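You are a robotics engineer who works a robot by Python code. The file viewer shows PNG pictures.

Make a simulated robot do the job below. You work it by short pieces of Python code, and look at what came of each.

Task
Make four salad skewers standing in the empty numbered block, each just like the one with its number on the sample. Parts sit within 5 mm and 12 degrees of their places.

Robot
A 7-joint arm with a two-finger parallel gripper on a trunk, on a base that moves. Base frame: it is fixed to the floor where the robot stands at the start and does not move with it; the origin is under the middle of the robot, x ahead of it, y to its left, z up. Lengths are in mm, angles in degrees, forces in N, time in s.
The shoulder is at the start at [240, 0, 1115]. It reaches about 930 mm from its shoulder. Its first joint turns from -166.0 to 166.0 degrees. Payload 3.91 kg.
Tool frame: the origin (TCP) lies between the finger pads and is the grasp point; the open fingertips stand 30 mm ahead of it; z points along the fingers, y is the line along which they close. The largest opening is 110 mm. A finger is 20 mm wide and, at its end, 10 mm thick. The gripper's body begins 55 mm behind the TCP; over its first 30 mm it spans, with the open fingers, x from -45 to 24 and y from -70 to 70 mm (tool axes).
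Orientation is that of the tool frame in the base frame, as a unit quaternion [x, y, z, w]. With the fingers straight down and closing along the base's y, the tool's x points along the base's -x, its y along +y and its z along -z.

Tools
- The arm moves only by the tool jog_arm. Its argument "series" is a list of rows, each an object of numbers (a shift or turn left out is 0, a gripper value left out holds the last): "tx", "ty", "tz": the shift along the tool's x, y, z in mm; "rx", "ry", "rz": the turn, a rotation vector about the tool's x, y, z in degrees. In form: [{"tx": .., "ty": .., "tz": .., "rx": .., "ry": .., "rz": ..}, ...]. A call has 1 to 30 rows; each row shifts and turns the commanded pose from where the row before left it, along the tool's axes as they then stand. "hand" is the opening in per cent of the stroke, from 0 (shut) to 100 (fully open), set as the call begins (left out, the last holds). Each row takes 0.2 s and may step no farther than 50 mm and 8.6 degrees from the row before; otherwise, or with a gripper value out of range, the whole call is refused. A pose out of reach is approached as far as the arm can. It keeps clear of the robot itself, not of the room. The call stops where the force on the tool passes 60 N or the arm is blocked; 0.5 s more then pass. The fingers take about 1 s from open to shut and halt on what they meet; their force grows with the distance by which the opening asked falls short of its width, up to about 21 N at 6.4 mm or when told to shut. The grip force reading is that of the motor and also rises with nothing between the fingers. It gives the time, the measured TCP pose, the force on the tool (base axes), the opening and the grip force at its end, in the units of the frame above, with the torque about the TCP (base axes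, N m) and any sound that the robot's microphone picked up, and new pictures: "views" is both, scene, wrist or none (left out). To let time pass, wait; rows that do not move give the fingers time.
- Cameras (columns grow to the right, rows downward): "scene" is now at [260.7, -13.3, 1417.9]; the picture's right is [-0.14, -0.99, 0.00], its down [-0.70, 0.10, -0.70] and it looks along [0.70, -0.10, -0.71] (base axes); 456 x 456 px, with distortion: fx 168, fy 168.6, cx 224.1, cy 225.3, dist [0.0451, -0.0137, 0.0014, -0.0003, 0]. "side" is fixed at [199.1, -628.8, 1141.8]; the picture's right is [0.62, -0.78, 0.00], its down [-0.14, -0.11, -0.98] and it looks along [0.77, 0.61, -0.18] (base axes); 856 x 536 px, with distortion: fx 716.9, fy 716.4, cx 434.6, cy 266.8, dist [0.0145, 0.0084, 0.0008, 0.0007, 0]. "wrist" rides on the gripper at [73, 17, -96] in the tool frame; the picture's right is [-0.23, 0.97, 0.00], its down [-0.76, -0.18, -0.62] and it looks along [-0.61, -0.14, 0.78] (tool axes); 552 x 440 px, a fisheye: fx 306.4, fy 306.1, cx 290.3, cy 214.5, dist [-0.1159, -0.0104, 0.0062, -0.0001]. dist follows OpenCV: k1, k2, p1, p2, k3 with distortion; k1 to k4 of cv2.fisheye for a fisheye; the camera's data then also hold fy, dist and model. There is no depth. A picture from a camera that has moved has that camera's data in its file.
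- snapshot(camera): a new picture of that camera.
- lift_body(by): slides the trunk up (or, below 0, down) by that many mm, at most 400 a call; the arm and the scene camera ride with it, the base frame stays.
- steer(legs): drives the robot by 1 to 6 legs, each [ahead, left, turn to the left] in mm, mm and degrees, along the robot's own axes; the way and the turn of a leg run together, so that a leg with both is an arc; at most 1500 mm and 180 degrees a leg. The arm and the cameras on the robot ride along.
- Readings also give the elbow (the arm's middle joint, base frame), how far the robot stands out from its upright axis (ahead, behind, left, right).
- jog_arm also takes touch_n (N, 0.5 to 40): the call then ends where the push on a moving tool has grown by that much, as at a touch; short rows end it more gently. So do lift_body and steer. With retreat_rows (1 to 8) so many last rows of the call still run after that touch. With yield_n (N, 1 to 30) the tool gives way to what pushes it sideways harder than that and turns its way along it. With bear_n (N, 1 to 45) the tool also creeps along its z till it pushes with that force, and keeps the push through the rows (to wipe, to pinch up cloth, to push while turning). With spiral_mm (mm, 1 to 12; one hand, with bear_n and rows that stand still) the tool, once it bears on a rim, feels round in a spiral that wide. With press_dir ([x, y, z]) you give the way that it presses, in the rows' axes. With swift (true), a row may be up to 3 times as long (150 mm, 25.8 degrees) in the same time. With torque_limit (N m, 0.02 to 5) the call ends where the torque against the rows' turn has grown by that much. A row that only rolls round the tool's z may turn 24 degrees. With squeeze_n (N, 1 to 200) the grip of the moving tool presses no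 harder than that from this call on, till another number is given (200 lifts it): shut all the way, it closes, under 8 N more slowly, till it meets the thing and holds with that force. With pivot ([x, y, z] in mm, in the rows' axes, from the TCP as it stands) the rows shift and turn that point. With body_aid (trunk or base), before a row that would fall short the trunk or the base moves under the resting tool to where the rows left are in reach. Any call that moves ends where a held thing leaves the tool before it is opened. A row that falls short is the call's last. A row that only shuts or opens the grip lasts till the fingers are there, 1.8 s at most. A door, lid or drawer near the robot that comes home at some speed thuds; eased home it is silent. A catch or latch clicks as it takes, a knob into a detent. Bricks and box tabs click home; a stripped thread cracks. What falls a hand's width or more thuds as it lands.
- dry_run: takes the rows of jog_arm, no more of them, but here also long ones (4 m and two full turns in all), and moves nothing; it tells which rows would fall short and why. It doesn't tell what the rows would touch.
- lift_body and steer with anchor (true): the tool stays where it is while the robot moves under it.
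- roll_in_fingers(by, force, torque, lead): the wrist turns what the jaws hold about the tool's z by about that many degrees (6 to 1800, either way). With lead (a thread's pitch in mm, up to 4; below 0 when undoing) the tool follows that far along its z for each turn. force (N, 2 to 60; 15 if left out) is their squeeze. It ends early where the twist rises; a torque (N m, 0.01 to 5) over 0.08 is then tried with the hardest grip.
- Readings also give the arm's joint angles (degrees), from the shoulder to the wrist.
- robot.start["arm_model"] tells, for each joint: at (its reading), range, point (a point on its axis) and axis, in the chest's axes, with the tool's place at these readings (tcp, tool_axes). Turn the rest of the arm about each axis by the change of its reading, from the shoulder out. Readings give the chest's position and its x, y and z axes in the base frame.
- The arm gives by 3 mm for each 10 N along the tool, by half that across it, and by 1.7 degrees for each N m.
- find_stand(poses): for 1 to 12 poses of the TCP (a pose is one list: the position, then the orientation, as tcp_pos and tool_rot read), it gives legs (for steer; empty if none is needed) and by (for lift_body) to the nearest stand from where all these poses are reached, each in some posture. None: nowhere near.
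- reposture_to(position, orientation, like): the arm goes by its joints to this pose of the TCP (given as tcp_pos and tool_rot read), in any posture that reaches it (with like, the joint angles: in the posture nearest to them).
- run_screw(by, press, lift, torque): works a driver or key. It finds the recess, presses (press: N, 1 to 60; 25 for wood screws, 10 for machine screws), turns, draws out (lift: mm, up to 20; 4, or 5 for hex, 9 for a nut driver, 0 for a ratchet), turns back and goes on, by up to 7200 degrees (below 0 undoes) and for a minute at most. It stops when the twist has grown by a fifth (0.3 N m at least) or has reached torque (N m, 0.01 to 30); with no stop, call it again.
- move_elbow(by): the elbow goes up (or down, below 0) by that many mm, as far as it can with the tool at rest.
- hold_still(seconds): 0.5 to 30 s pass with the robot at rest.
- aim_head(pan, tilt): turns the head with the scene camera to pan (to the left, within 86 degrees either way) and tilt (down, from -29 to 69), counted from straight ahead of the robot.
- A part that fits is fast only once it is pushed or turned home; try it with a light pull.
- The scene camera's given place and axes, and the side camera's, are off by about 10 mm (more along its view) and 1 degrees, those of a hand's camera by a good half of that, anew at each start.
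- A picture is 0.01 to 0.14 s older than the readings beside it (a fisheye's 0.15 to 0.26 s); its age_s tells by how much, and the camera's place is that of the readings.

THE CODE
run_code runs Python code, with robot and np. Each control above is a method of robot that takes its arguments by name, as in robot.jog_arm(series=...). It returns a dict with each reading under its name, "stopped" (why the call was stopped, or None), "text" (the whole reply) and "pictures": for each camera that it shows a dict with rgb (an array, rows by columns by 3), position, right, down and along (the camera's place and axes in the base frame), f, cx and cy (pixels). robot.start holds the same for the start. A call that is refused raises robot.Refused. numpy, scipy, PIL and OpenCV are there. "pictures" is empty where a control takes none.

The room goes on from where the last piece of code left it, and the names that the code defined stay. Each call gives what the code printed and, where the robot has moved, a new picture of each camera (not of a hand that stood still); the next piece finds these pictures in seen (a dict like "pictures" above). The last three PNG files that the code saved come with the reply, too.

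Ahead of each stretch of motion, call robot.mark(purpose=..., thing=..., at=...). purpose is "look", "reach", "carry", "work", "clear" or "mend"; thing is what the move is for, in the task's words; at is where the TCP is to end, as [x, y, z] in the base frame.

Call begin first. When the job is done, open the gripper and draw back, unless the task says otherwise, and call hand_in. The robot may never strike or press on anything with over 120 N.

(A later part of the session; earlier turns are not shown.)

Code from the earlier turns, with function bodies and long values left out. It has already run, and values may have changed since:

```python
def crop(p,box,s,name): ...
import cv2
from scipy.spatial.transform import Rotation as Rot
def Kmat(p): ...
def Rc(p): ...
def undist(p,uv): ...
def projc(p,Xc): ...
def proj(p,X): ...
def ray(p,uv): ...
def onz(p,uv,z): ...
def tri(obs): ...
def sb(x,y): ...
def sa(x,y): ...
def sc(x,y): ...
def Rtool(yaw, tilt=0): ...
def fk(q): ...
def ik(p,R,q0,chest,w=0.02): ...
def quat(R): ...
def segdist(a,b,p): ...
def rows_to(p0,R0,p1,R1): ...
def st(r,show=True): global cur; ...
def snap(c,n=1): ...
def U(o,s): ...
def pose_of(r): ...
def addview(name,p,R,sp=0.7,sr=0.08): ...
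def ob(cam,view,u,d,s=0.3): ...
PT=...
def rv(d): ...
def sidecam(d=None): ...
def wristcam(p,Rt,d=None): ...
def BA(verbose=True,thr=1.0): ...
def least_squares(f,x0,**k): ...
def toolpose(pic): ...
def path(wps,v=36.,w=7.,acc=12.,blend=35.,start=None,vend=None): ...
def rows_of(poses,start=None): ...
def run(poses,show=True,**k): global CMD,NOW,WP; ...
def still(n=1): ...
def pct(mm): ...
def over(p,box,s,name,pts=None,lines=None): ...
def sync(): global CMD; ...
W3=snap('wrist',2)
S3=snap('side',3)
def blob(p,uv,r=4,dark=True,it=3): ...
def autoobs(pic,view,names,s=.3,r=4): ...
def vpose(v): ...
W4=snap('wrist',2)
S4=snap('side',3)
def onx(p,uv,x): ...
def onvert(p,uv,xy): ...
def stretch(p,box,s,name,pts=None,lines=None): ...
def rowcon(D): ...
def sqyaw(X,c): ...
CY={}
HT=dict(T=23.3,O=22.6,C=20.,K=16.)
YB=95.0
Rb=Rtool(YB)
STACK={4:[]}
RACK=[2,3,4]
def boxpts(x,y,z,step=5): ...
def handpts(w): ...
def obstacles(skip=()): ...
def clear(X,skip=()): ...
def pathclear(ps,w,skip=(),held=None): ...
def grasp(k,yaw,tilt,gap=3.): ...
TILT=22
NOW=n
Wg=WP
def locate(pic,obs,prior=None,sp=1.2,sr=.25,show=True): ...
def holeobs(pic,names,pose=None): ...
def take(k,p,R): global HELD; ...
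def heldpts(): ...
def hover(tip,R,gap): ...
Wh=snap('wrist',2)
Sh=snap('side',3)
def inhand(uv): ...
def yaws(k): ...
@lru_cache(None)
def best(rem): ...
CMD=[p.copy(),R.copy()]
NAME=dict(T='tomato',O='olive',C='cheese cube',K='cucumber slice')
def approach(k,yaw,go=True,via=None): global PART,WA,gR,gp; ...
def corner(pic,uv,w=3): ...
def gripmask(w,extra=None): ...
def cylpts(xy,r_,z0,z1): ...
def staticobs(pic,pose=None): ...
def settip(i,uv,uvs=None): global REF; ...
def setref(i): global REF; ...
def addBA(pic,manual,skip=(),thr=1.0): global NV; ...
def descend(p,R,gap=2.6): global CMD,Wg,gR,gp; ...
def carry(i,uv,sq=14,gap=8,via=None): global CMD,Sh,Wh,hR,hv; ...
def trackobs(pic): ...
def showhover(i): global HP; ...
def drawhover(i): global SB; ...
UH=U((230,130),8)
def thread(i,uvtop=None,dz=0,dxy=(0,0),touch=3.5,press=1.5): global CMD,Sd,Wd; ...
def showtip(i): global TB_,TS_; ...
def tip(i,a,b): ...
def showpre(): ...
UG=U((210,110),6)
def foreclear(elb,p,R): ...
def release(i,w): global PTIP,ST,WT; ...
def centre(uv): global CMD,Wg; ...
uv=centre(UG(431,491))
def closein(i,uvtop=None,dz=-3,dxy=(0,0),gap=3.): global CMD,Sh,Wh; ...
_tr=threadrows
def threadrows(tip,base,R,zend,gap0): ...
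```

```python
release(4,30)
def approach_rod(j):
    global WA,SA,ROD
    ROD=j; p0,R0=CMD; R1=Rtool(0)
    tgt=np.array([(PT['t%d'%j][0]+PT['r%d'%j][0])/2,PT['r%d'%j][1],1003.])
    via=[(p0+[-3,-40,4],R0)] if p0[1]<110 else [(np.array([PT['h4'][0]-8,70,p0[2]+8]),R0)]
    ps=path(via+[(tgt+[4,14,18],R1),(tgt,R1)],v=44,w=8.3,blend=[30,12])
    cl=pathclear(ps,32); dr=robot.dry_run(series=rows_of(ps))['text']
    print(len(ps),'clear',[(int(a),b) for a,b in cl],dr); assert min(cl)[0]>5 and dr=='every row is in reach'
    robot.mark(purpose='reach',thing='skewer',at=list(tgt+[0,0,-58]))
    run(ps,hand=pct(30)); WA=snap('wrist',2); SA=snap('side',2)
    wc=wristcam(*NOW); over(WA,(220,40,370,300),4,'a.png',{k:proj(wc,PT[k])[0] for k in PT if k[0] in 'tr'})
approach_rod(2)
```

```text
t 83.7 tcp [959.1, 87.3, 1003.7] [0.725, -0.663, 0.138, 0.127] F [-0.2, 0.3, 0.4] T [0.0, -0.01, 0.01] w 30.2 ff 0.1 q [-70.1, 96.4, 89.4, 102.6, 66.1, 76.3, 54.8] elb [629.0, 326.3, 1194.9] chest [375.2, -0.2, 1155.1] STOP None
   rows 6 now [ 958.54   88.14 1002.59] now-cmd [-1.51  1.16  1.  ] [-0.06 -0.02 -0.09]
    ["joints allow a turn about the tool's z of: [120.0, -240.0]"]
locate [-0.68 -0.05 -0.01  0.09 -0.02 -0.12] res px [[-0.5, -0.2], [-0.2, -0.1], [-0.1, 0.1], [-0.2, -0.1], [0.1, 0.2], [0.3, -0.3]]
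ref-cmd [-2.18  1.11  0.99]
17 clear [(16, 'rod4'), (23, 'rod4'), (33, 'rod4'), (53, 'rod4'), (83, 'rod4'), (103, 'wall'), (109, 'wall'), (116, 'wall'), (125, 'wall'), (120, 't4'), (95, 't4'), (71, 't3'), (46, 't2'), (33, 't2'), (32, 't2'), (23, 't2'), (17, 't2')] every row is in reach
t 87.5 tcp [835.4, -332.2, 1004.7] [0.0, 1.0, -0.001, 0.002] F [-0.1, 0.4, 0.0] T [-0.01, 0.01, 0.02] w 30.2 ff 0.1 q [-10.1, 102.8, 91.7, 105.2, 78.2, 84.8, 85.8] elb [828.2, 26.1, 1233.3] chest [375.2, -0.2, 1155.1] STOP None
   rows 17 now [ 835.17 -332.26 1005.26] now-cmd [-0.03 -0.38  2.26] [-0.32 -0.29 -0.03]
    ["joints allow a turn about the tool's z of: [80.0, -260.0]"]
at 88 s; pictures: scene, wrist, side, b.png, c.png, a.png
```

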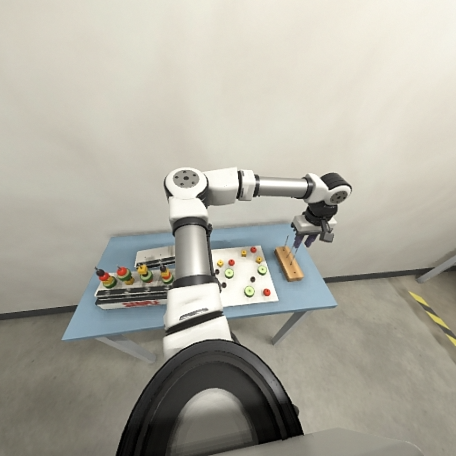

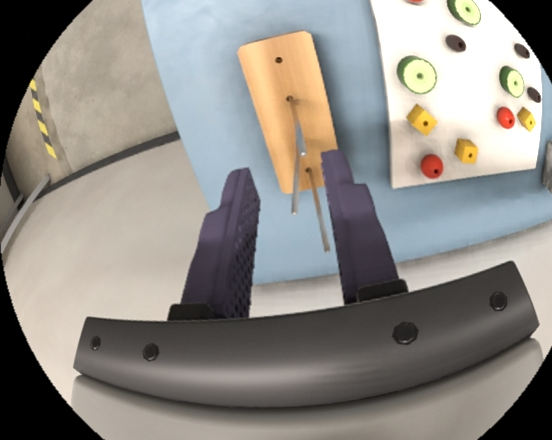

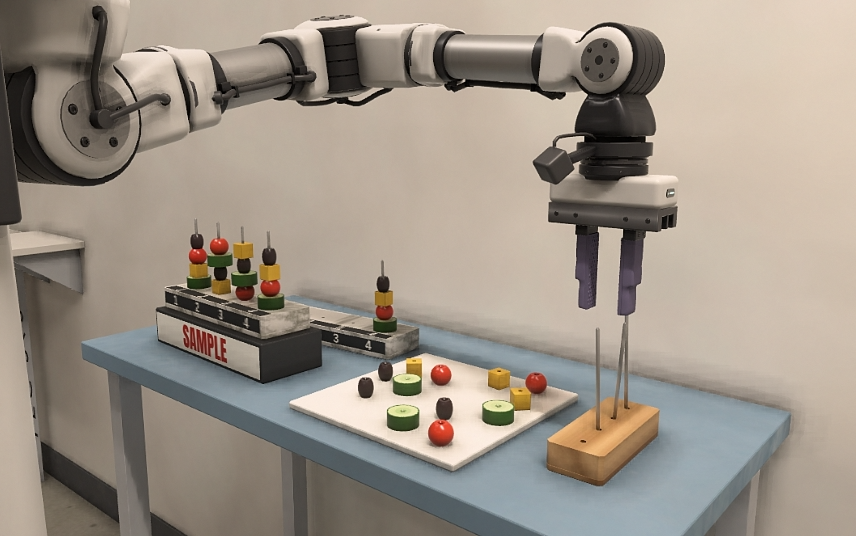

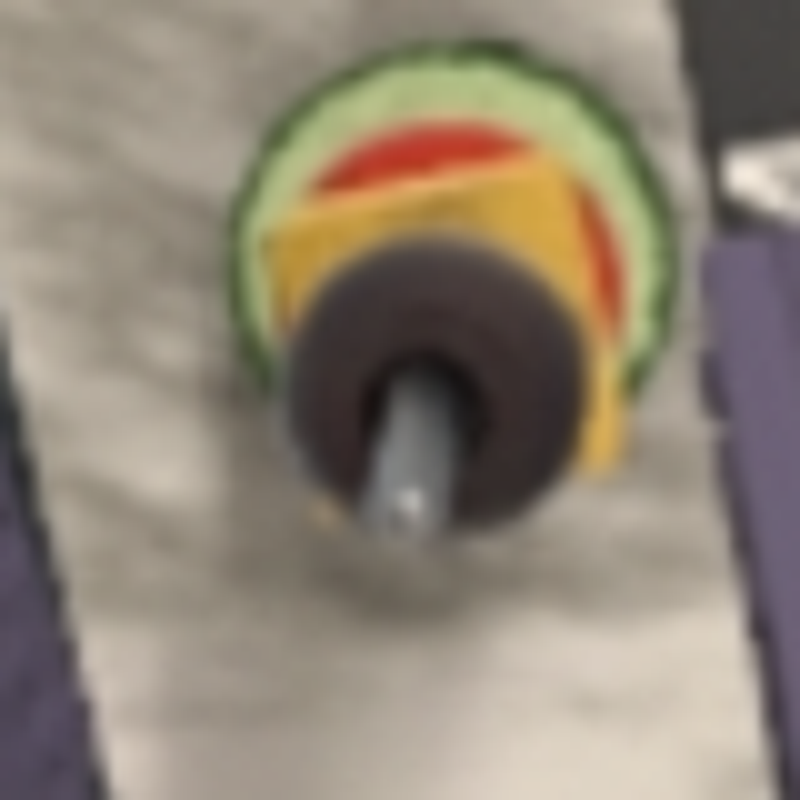

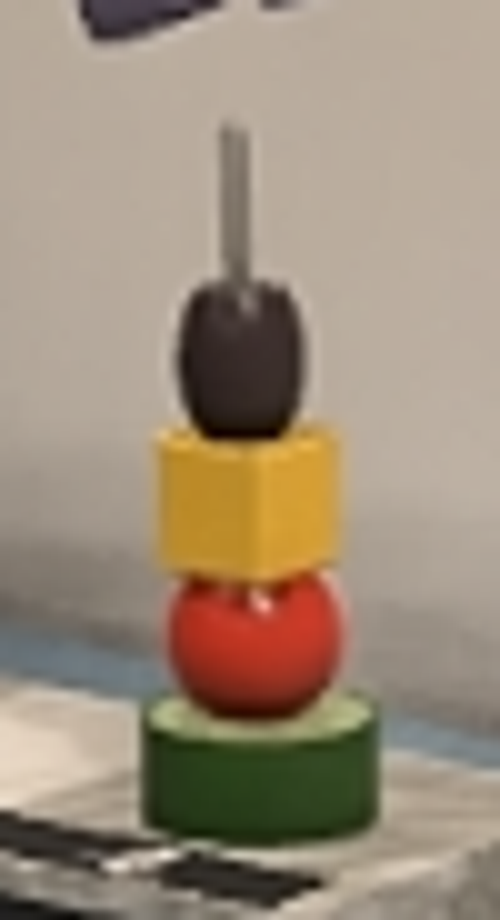

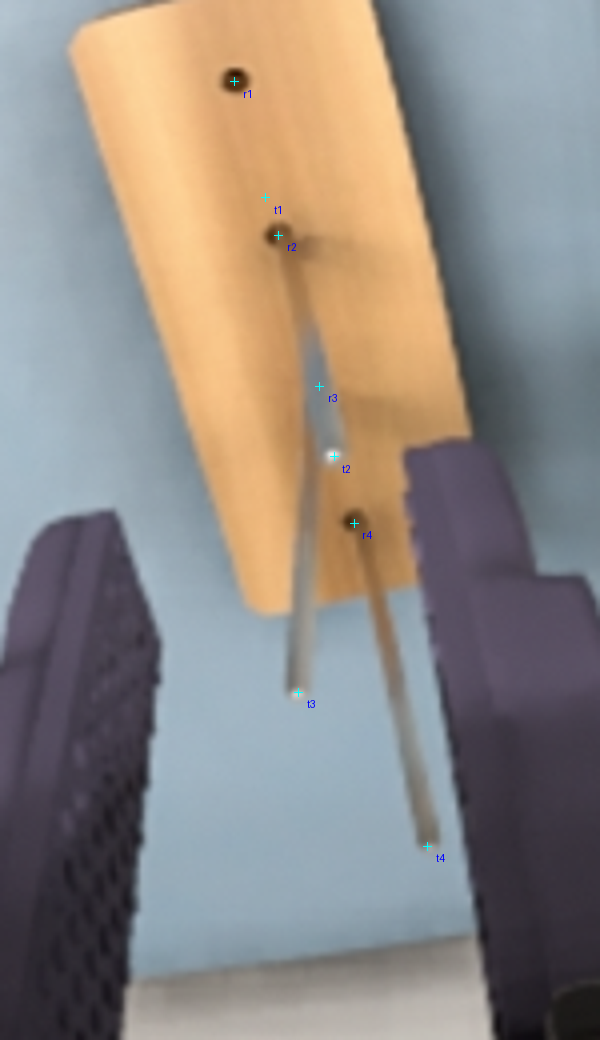

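```python
def grab_rod():
    global CMD,W3,S3,RP
    j=ROD; CMD=[NOW[0].copy(),NOW[1].copy()]
    g=np.array([(PT['t%d'%j][0]+PT['r%d'%j][0])/2,PT['r%d'%j][1]+.4,PT['t%d'%j][2]-11])
    robot.mark(purpose='reach',thing='skewer',at=list(g))
    run(path([(g,Rtool(0))],v=22,acc=10))
    RACK.remove(j)
    robot.mark(purpose='carry',thing='skewer',at=list(g+[0,0,60]))
    run(still(1)+path([(g+[0,0,60],None)],v=22,acc=8),hand=0,squeeze_n=200)
    W3=snap('wrist',2);S3=snap('side',3)
    o=staticobs(W3)+holeobs(W3,['r%d'%k for k in range(1,j+1)])
    RP=locate(W3,o); p,R=RP; L=np.array([[0,0,z] for z in (30,60,90,118)])@R.T+p
    over(W3,(260,90,320,190),10,'a.png',lines=[proj(wristcam(p,R),L)])
    c=proj(sidecam(),L[-1])[0].round().astype(int); global RB; RB=(c[0]-25,c[1]-100,c[0]+35,c[1]+12)
    over(S3,RB,9,'b.png',lines=[proj(sidecam(),L)])
grab_rod()
```

```text
t 88.9 tcp [834.9, -333.0, 942.6] [0.001, 1.0, -0.001, -0.003] F [-0.5, -0.3, -0.3] T [-0.02, 0.01, -0.02] w 30.2 ff 0.1 q [-9.5, 98.3, 97.5, 105.6, 83.5, 80.5, 85.2] elb [831.8, 25.3, 1201.5] chest [375.4, -0.3, 1155.0] STOP None
   rows 5 now [ 835.52 -331.92  942.26] now-cmd [ 0.32 -0.44 -1.81] [-0.17  0.39 -0.11]
    ["joints allow a turn about the tool's z of: [80.0, -260.0]"]
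t 91.0 tcp [834.6, -331.5, 1003.2] [0.001, 1.0, 0.001, -0.002] F [-0.3, 0.6, -0.9] T [0.0, -0.02, 0.0] w 3.4 ff 20.9 q [-10.2, 102.6, 91.9, 105.1, 77.9, 85.0, 86.1] elb [826.4, 25.2, 1231.9] chest [375.3, -0.2, 1155.1] STOP None
   rows 7 now [ 834.47 -330.93 1002.84] now-cmd [-0.73  0.55 -1.23] [ 0.16  0.24 -0.08]
    ["joints allow a turn about the tool's z of: [80.0, -260.0]"]
locate [ 0.33 -0.34 -1.39 -0.25  0.05 -0.05] res px [[-0.1, 0.0], [0.1, 0.2], [0.2, 0.3], [0.1, 0.2], [-0.0, -0.1], [0.0, 0.0], [0.0, -0.2], [0.0, 0.2], [-0.2, 0.1], [-0.2, 0.5], [0.1, -0.1]]
at 91 s; pictures: scene, wrist, side, a.png, b.png
```

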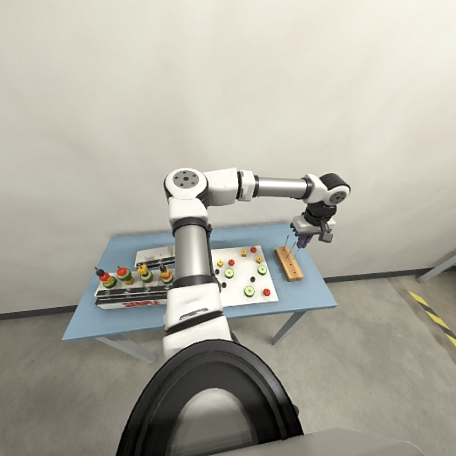

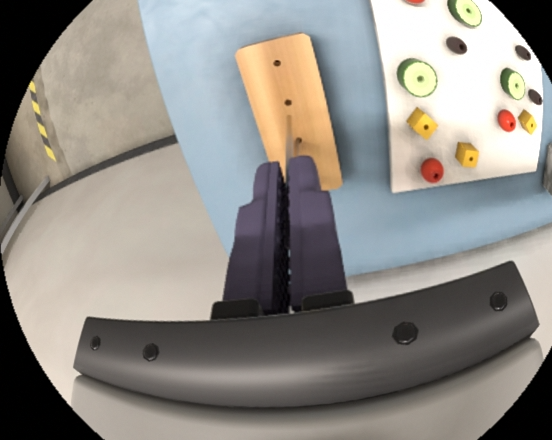

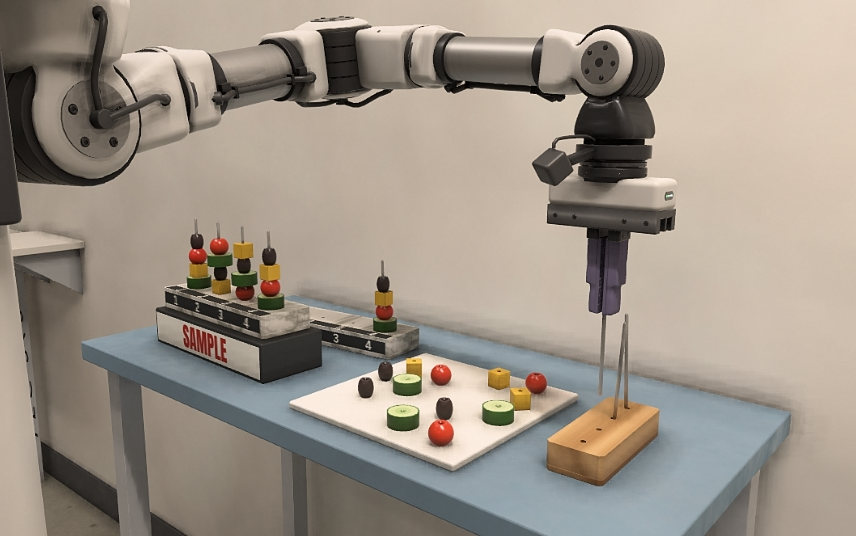

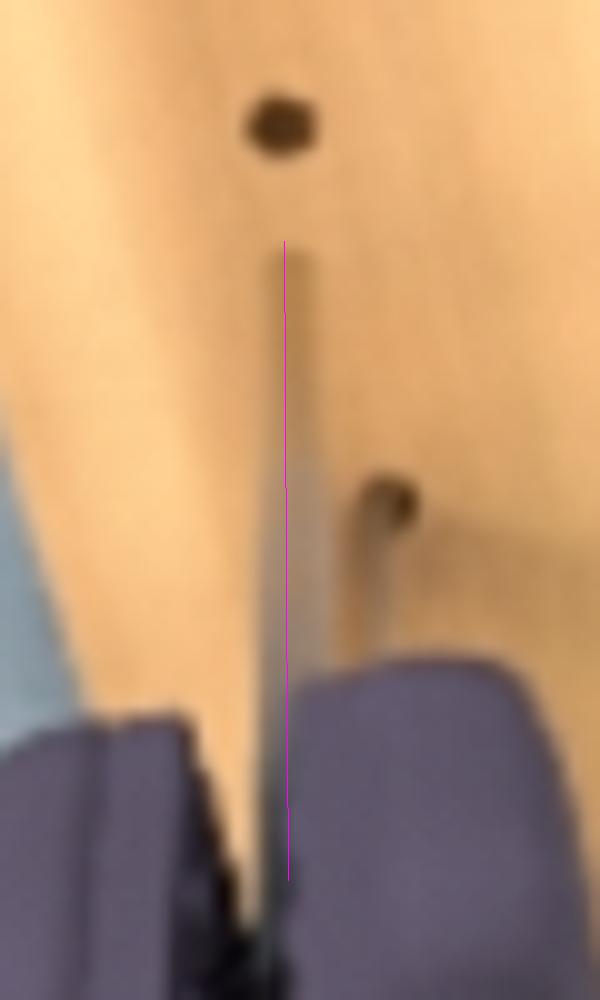

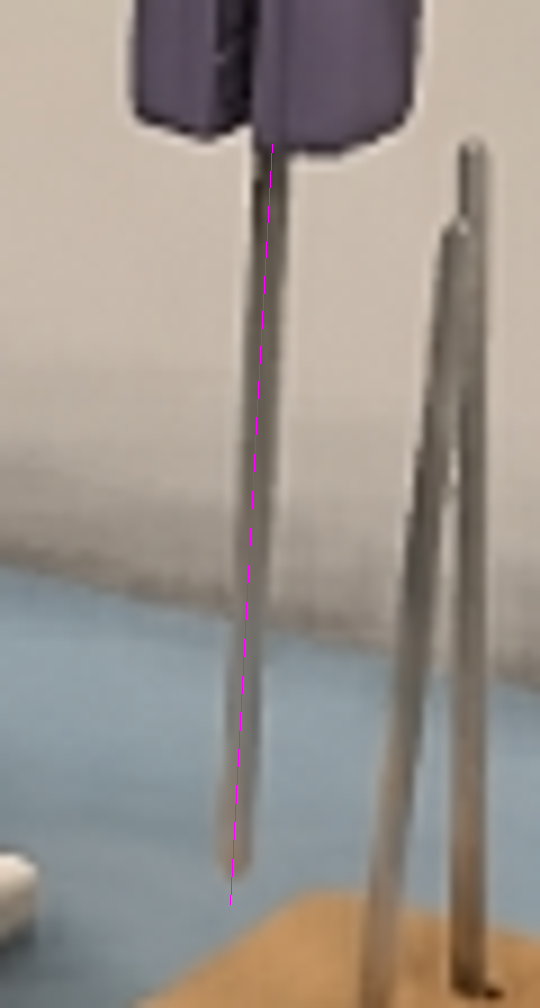

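```python
def carry_rod(i,uw,us,go=True):
    global RT,CMD,W4,S4
    p,R=RP; X,e=tri([(wristcam(p,R),U((260,90),10)(*uw)),(sidecam(),U(RB[:2],9)(*us))]); RT=R.T@(X-p); print('tip in tool',RT,e)
    CMD=[p.copy(),R.copy()]
    tgt=PT['h%d'%i]+[0,0,15]-Rb@RT
    L=np.array([0,0,30])+np.linspace(0,1,12)[:,None]*(RT-[0,0,30])
    h=PT['h%d'%i]
    wps=[(np.array([p[0]+4,p[1]+45,1012.]),Rtool(10)),(np.array([908,50,1012.]),Rtool(88)),(np.array([h[0]-44,h[1]-30,1010.]),Rb),(tgt+[0,0,16],Rb),(tgt,Rb)]
    ps=path(wps,v=42,w=8.3,blend=[30,40,25,10])
    cl=pathclear(ps,4,(),L); dr=robot.dry_run(series=rows_of(ps))['text']
    print(len(ps),'clear',[(int(a),b) for a,b in cl],dr); assert min(cl)[0]>8 and dr=='every row is in reach'
    robot.mark(purpose='carry',thing='skewer',at=list(tgt))
    run(ps+[ps[-1]]); lookrod(i)
def lookrod(i):
    global W4,S4,RP2,RB2
    W4=snap('wrist',3);S4=snap('side',4)
    wc=wristcam(*NOW); h=PT['h%d'%i]
    b=blob(W4,proj(wc,h)[0],5,it=8)
    o=[x for x in staticobs(W4) if x[0] is not h]+[(h,b,.15)]
    RP2=locate(W4,o); p,R=RP2; tp=p+R@RT; print('hole px',b,'hole-tip',h-tp,'rot',Rot.from_matrix(R@Rb.T).as_rotvec(degrees=True))
    stretch(W4,(264,85,314,145),15,'a.png',{'tip':proj(wristcam(p,R),tp)[0],'h':b})
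    sc_=sidecam(); c=proj(sc_,h)[0].round().astype(int); RB2=(c[0]-20,c[1]-38,c[0]+20,c[1]+8)
    stretch(S4,RB2,20,'b.png',{'tip':proj(sc_,tp)[0],'h':proj(sc_,h)[0]})
carry_rod(3,(290,250),(234,882))
```

```text
tip in tool [ -0.02   0.13 115.41] [array([-0.3,  0.3]), array([-0.3,  0.1])]
17 clear [(25, 't3'), (30, 't3'), (38, 't3'), (53, 'KD'), (47, 'CD'), (47, 'CD'), (54, 'TC'), (43, 'TC'), (43, 'TC'), (46, 'CB'), (48, 'CB'), (47, 'blk'), (37, 'on4'), (34, 'on4'), (32, 'blk'), (21, 'blk'), (14, 'blk')] every row is in reach
t 94.8 tcp [956.1, 137.4, 984.8] [0.737, -0.675, -0.003, -0.004] F [0.0, 0.5, 0.2] T [-0.02, 0.0, -0.03] w 3.4 ff 21.2 q [-67.1, 105.0, 96.6, 103.5, 77.2, 80.5, 50.6] elb [645.0, 309.5, 1244.5] chest [374.8, 0.4, 1155.4] STOP None
   rows 18 now [956.14 138.54 985.17] now-cmd [-0.08 -1.34  3.29] [ 0.51 -0.04 -0.08]
    ["joints allow a turn about the tool's z of: [120.0, -230.0]"]
locate [-0.19  1.31  0.37  0.12  0.02  0.  ] res px [[0.0, 0.0]]
hole px [287.53 105.27] hole-tip [  0.23  -1.24 -18.67] rot [ 0.63 -0.02 -0.08]
at 95 s; pictures: scene, wrist, side, a.png, b.png
```

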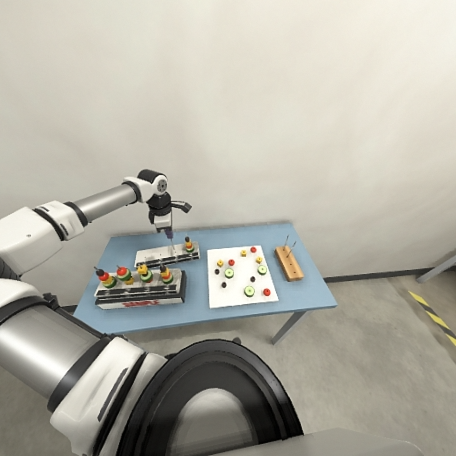

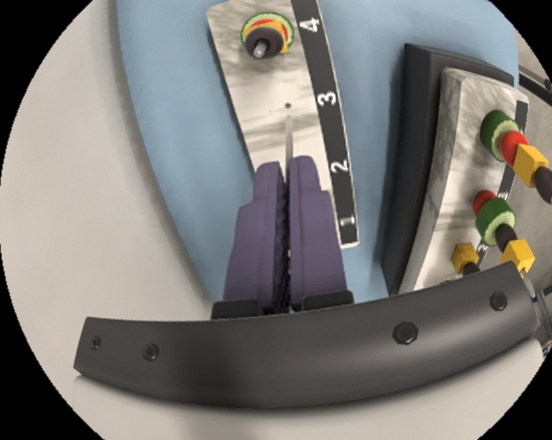

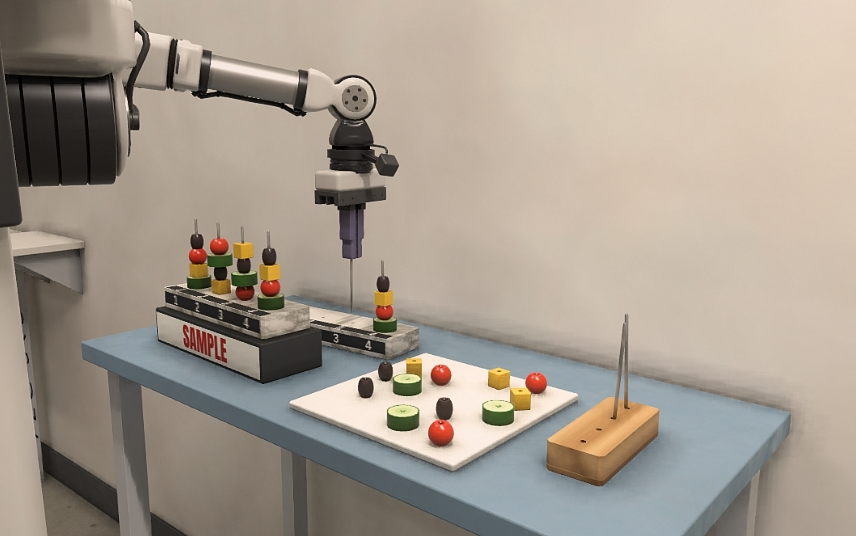

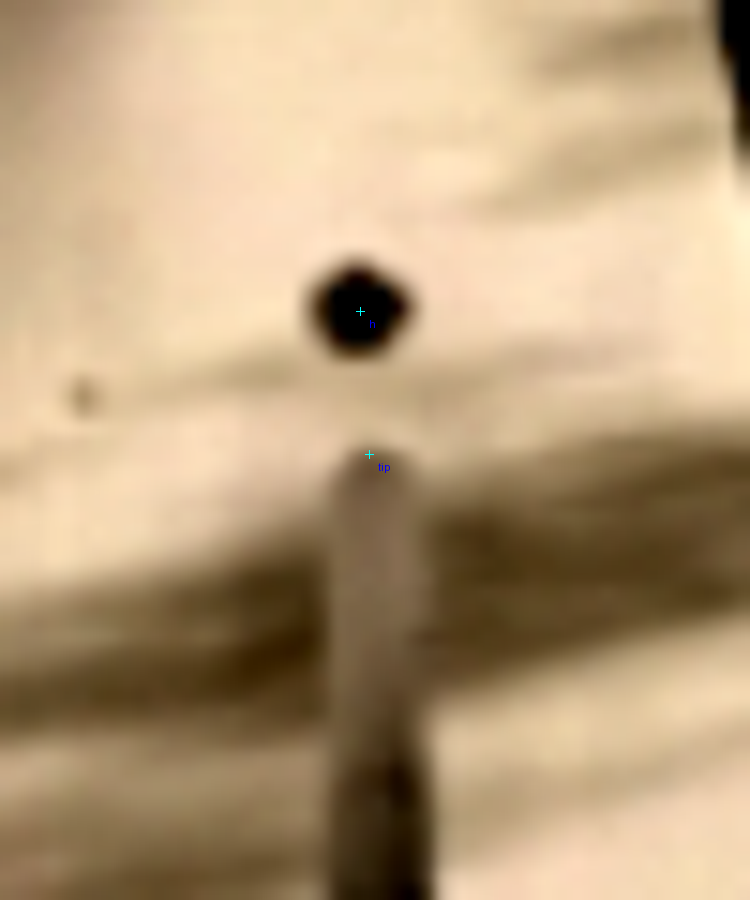

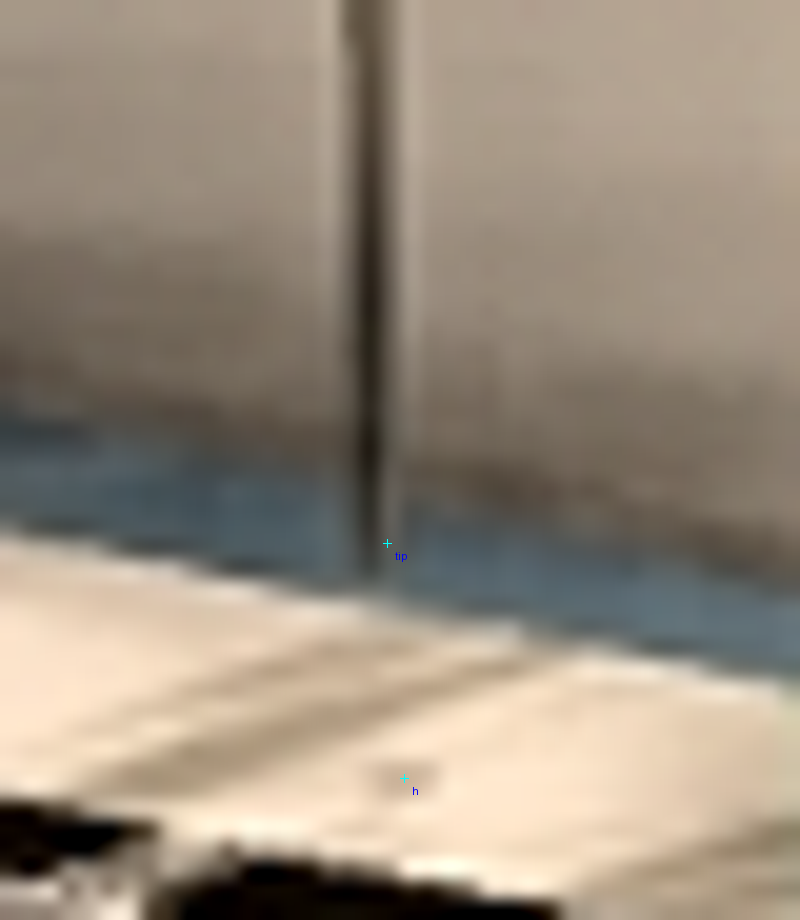

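```python
def closerod(i,d,gap=3.):
    global CMD
    h=PT['h%d'%i]; p,R=RP2; CMD=[h-np.array(d)-R@RT,R.copy()]
    tgt=h+[0,0,gap]-Rb@RT
    robot.mark(purpose='carry',thing='skewer',at=list(tgt))
    run(path([(tgt,Rb)],v=6,acc=3)+[(tgt,Rb)]); lookrod(i)
closerod(3,(.3,-2.2,-15.7))
```

```text
t 96.0 tcp [955.9, 136.5, 973.6] [0.737, -0.675, 0.003, 0.004] F [-0.1, 0.8, 0.1] T [0.02, -0.03, 0.01] w 3.4 ff 20.9 q [-67.1, 103.7, 97.4, 103.4, 77.7, 79.6, 50.9] elb [642.4, 310.8, 1233.3] chest [374.7, 0.4, 1155.4] STOP None
   rows 5 now [955.12 138.95 971.5 ] now-cmd [-1.1  -0.94  1.62] [-0.38  0.03 -0.08]
    ["joints allow a turn about the tool's z of: [120.0, -230.0]"]
locate [ 0.47  0.08  0.05  0.01 -0.04 -0.  ] res px [[-0.0, 0.0]]
hole px [287.62 114.9 ] hole-tip [ 0.6   1.62 -4.67] rot [-0.38 -0.01 -0.08]
at 96 s; pictures: scene, wrist, side, a.png, b.png
```

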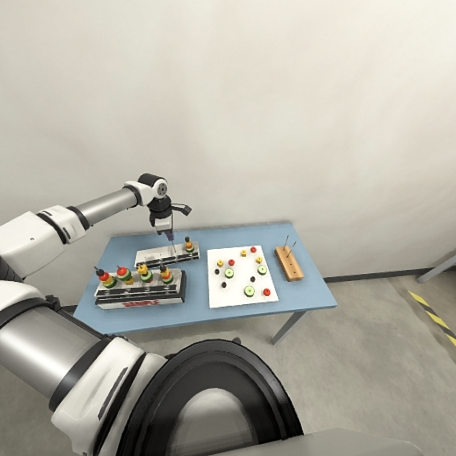

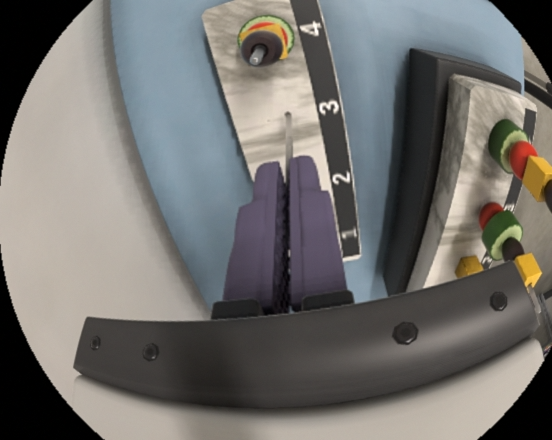

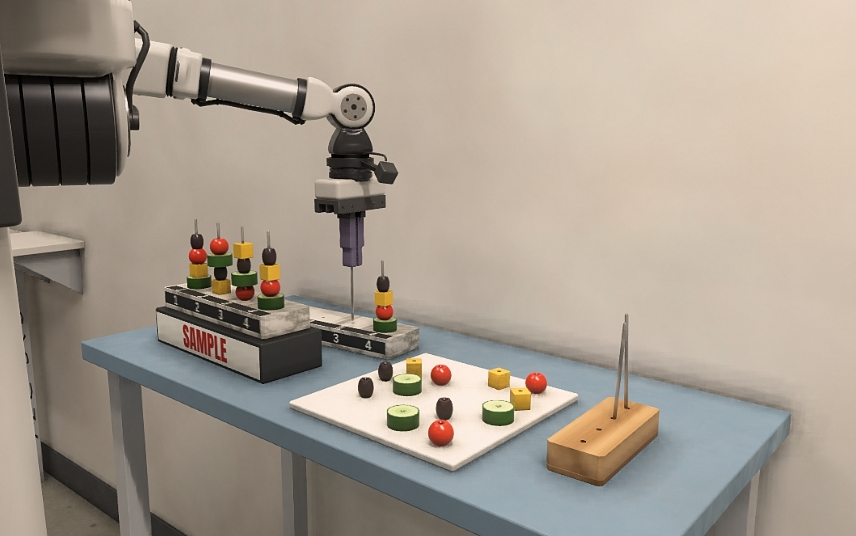

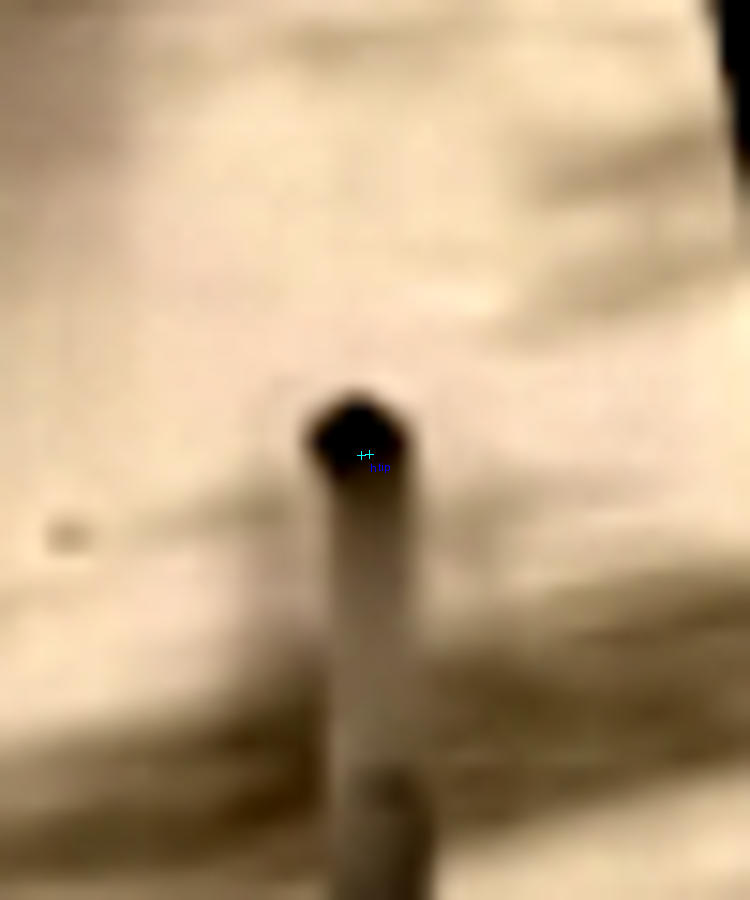

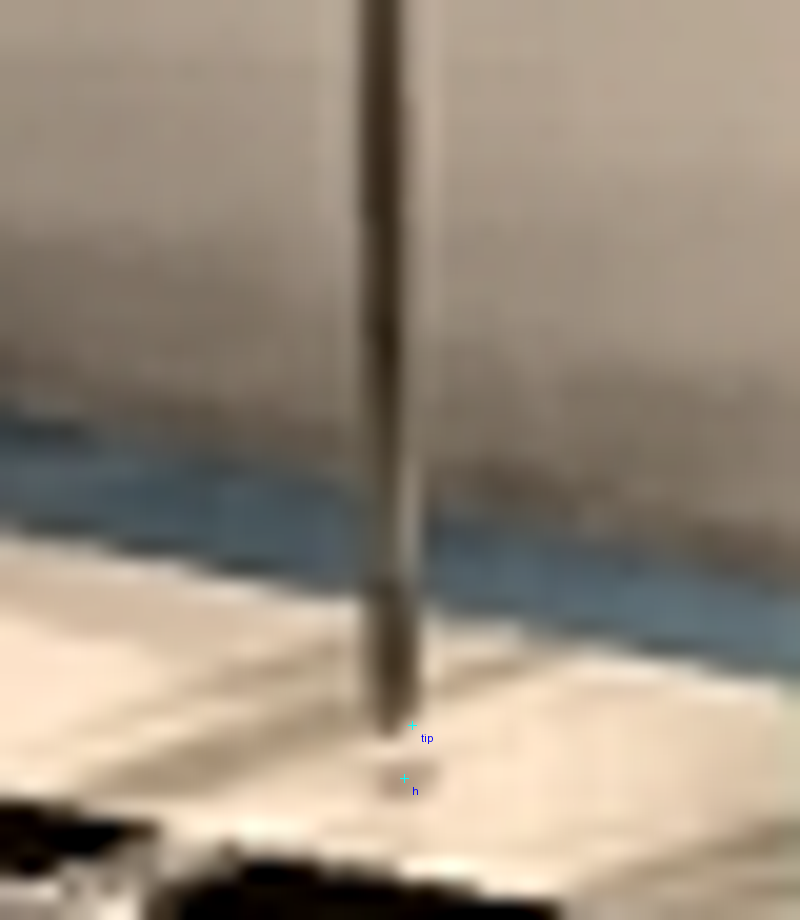

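```python
def insert(i,dxy,gap=3.3):
    p0=CMD[0]+[dxy[0],dxy[1],0]; R=CMD[1]; z0=NOW[0][2]
    robot.mark(purpose='carry',thing='skewer',at=list(p0+[0,0,-24-gap]))
    ds=[0.7,1.5,2.5,3.5,4.7,6,8,11,14.5,18,21.5,24.5,26.5,28,29.5,31,32.5,34]
    r=run([(p0+[0,0,-dz],R) for dz in ds],touch_n=9); print('went down',z0-NOW[0][2],'depth',z0-NOW[0][2]-gap)
    W6=snap('wrist',2);S6=snap('side',2); c=proj(sidecam(),PT['h%d'%i])[0].round().astype(int)
    stretch(W6,(258,95,318,170),10,'a.png');crop(S6,(c[0]-40,c[1]-85,c[0]+50,c[1]+15),8,'b.png')
insert(3,(.6,-.2))
```

```text
t 100.2 tcp [957.8, 135.9, 945.0] [0.737, -0.675, 0.002, 0.003] F [0.1, 0.3, -0.1] T [0.06, -0.06, 0.01] w 3.4 ff 21.0 q [-66.4, 101.7, 100.0, 103.4, 80.3, 77.5, 50.3] elb [648.7, 312.3, 1222.1] chest [374.6, 0.4, 1155.3] STOP stopped in row 18: the force on the tool changed by as much as was asked; the commanded pose now lies on the row's line, as far along as the tool got
   rows 18 now [957.   138.04 943.38] now-cmd [ 0.18 -1.64  7.5 ] [-0.32  0.01 -0.11]
    ["joints allow a turn about the tool's z of: [120.0, -230.0]", "stopped in row 18: the force on the tool changed by as much as was asked; the commanded pose now lies on the row's line, as far along as the tool got"]
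went down 28.11633486993435 depth 24.816334869934348
at 100 s; pictures: scene, wrist, side, a.png, b.png
```

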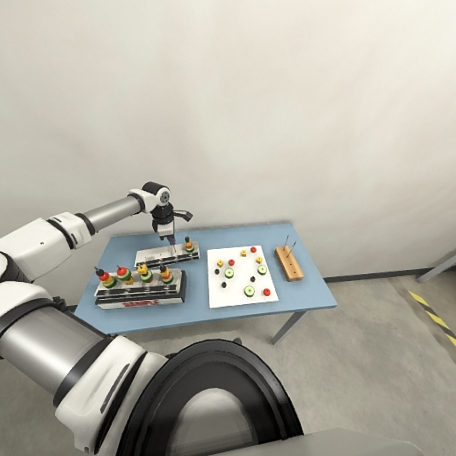

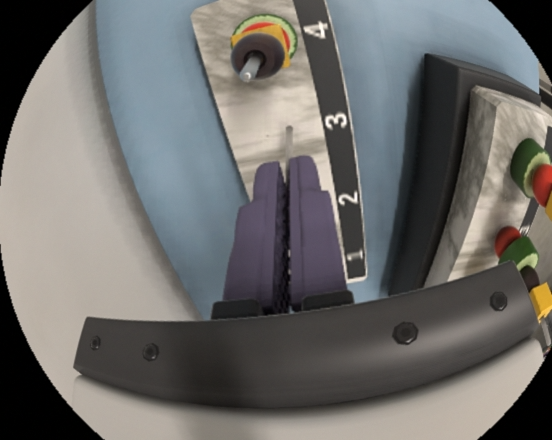

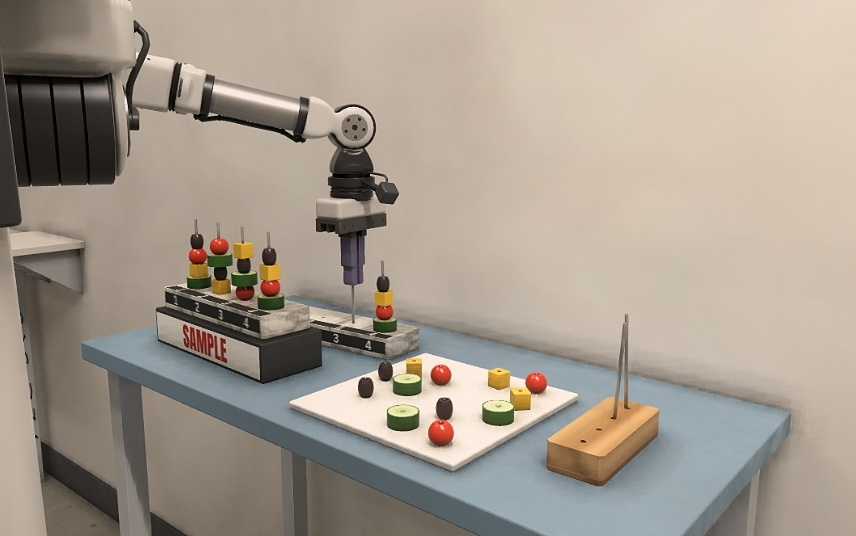

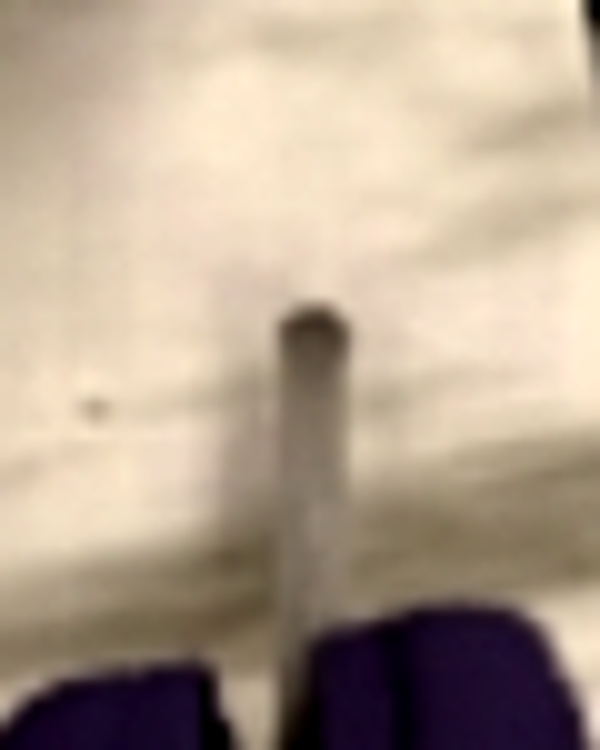

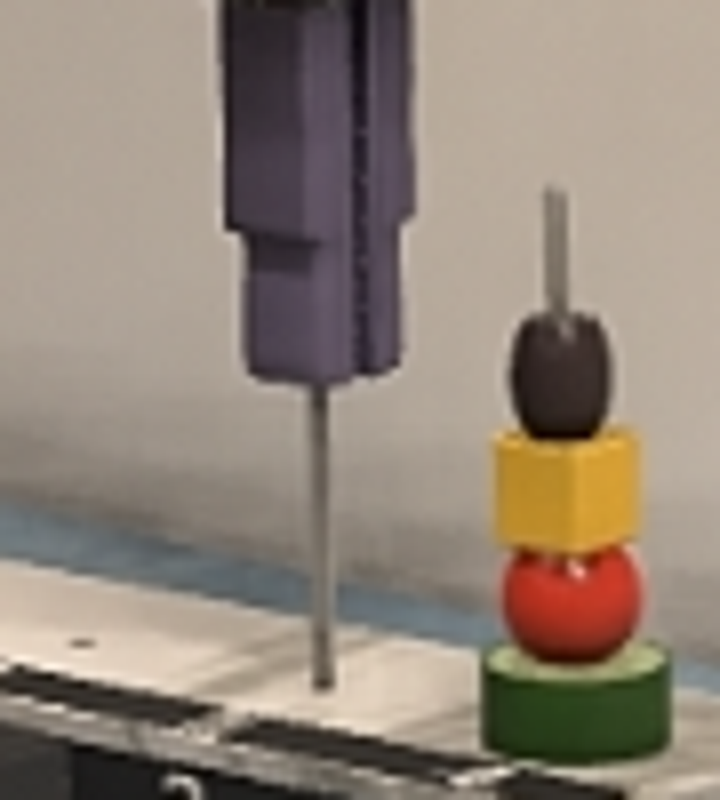

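```python
def release_rod(i,w):
    global WT,ST,PTIP,HELD
    p0,R0=CMD; R1=Rtool(YB,TILT); h=PT['h%d'%i]
    top=np.array([h[0]-1,h[1]+10,1002.]); STACK[i]=[]; HELD=None
    robot.mark(purpose='clear',thing='skewer',at=list(top))
    ps=still(1)+path([(p0+[0,0,22],R0),(top,R1)],v=22,w=6,acc=9,blend=10)
    cl=pathclear(ps,w); print(len(ps),[(int(a),b) for a,b in cl])
    run(ps,hand=pct(w))
    WT=snap('wrist',2); ST=snap('side',3); PTIP=(CMD[0].copy(),CMD[1].copy())
    setref(i); showtip(i); CMD[0]=(CMD[0]+REF['pose'][0])/2
release_rod(3,36)
approach('TB',95); showpre(); print('forearm',foreclear(cur['elbow'],*NOW))
```

```text
8 [(13, 'rod3'), (13, 'rod3'), (13, 'rod3'), (13, 'rod3'), (13, 'rod3'), (15, 'rod3'), (18, 'rod3'), (20, 'rod3')]
t 102.9 tcp [955.3, 147.7, 1004.0] [0.724, -0.663, 0.143, 0.128] F [-0.2, 0.1, 0.2] T [0.01, 0.0, -0.02] w 36.0 ff 0.0 q [-74.6, 95.6, 89.2, 98.1, 64.7, 79.5, 63.4] elb [603.1, 338.7, 1189.5] chest [374.7, 0.5, 1155.4] STOP None
   rows 8 now [ 955.57  150.77 1003.58] now-cmd [0.49 0.88 1.58] [-0.05 -0.24 -0.03]
    ["joints allow a turn about the tool's z of: [110.0, -250.0]"]
locate [-1.44  0.19  0.13  0.04  0.15  0.04] res px [[-0.0, 0.0], [0.0, -0.0]]
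ref-cmd [-0.96  1.07  1.7 ]
15 clear [(20, 'rod3'), (25, 'rod3'), (22, 'rod4'), (19, 'rod4'), (35, 'rod4'), (60, 'rod4'), (67, 'rod4'), (73, 'rod4'), (76, 'TC'), (71, 'TC'), (60, 'OD'), (48, 'OD'), (33, 'TB'), (18, 'TB'), (13, 'TB')] every row is in reach
t 106.4 tcp [742.0, -195.8, 894.2] [0.724, -0.662, 0.143, 0.128] F [-0.5, 0.2, 0.4] T [-0.02, 0.0, -0.01] w 36.0 ff 0.1 q [-44.7, 95.0, 107.5, 143.0, 107.7, 54.3, -16.8] elb [752.6, 231.8, 1183.3] chest [374.7, 0.8, 1161.1] STOP None
   rows 15 now [ 741.39 -193.66  895.63] now-cmd [ 1.6  -0.99  0.82] [ 0.08 -0.14 -0.05]
    ["joints allow a turn about the tool's z of: [200.0, -180.0]"]
forearm 152.16597965943893
at 106 s; pictures: scene, wrist, side, b.png, c.png, a.png
```

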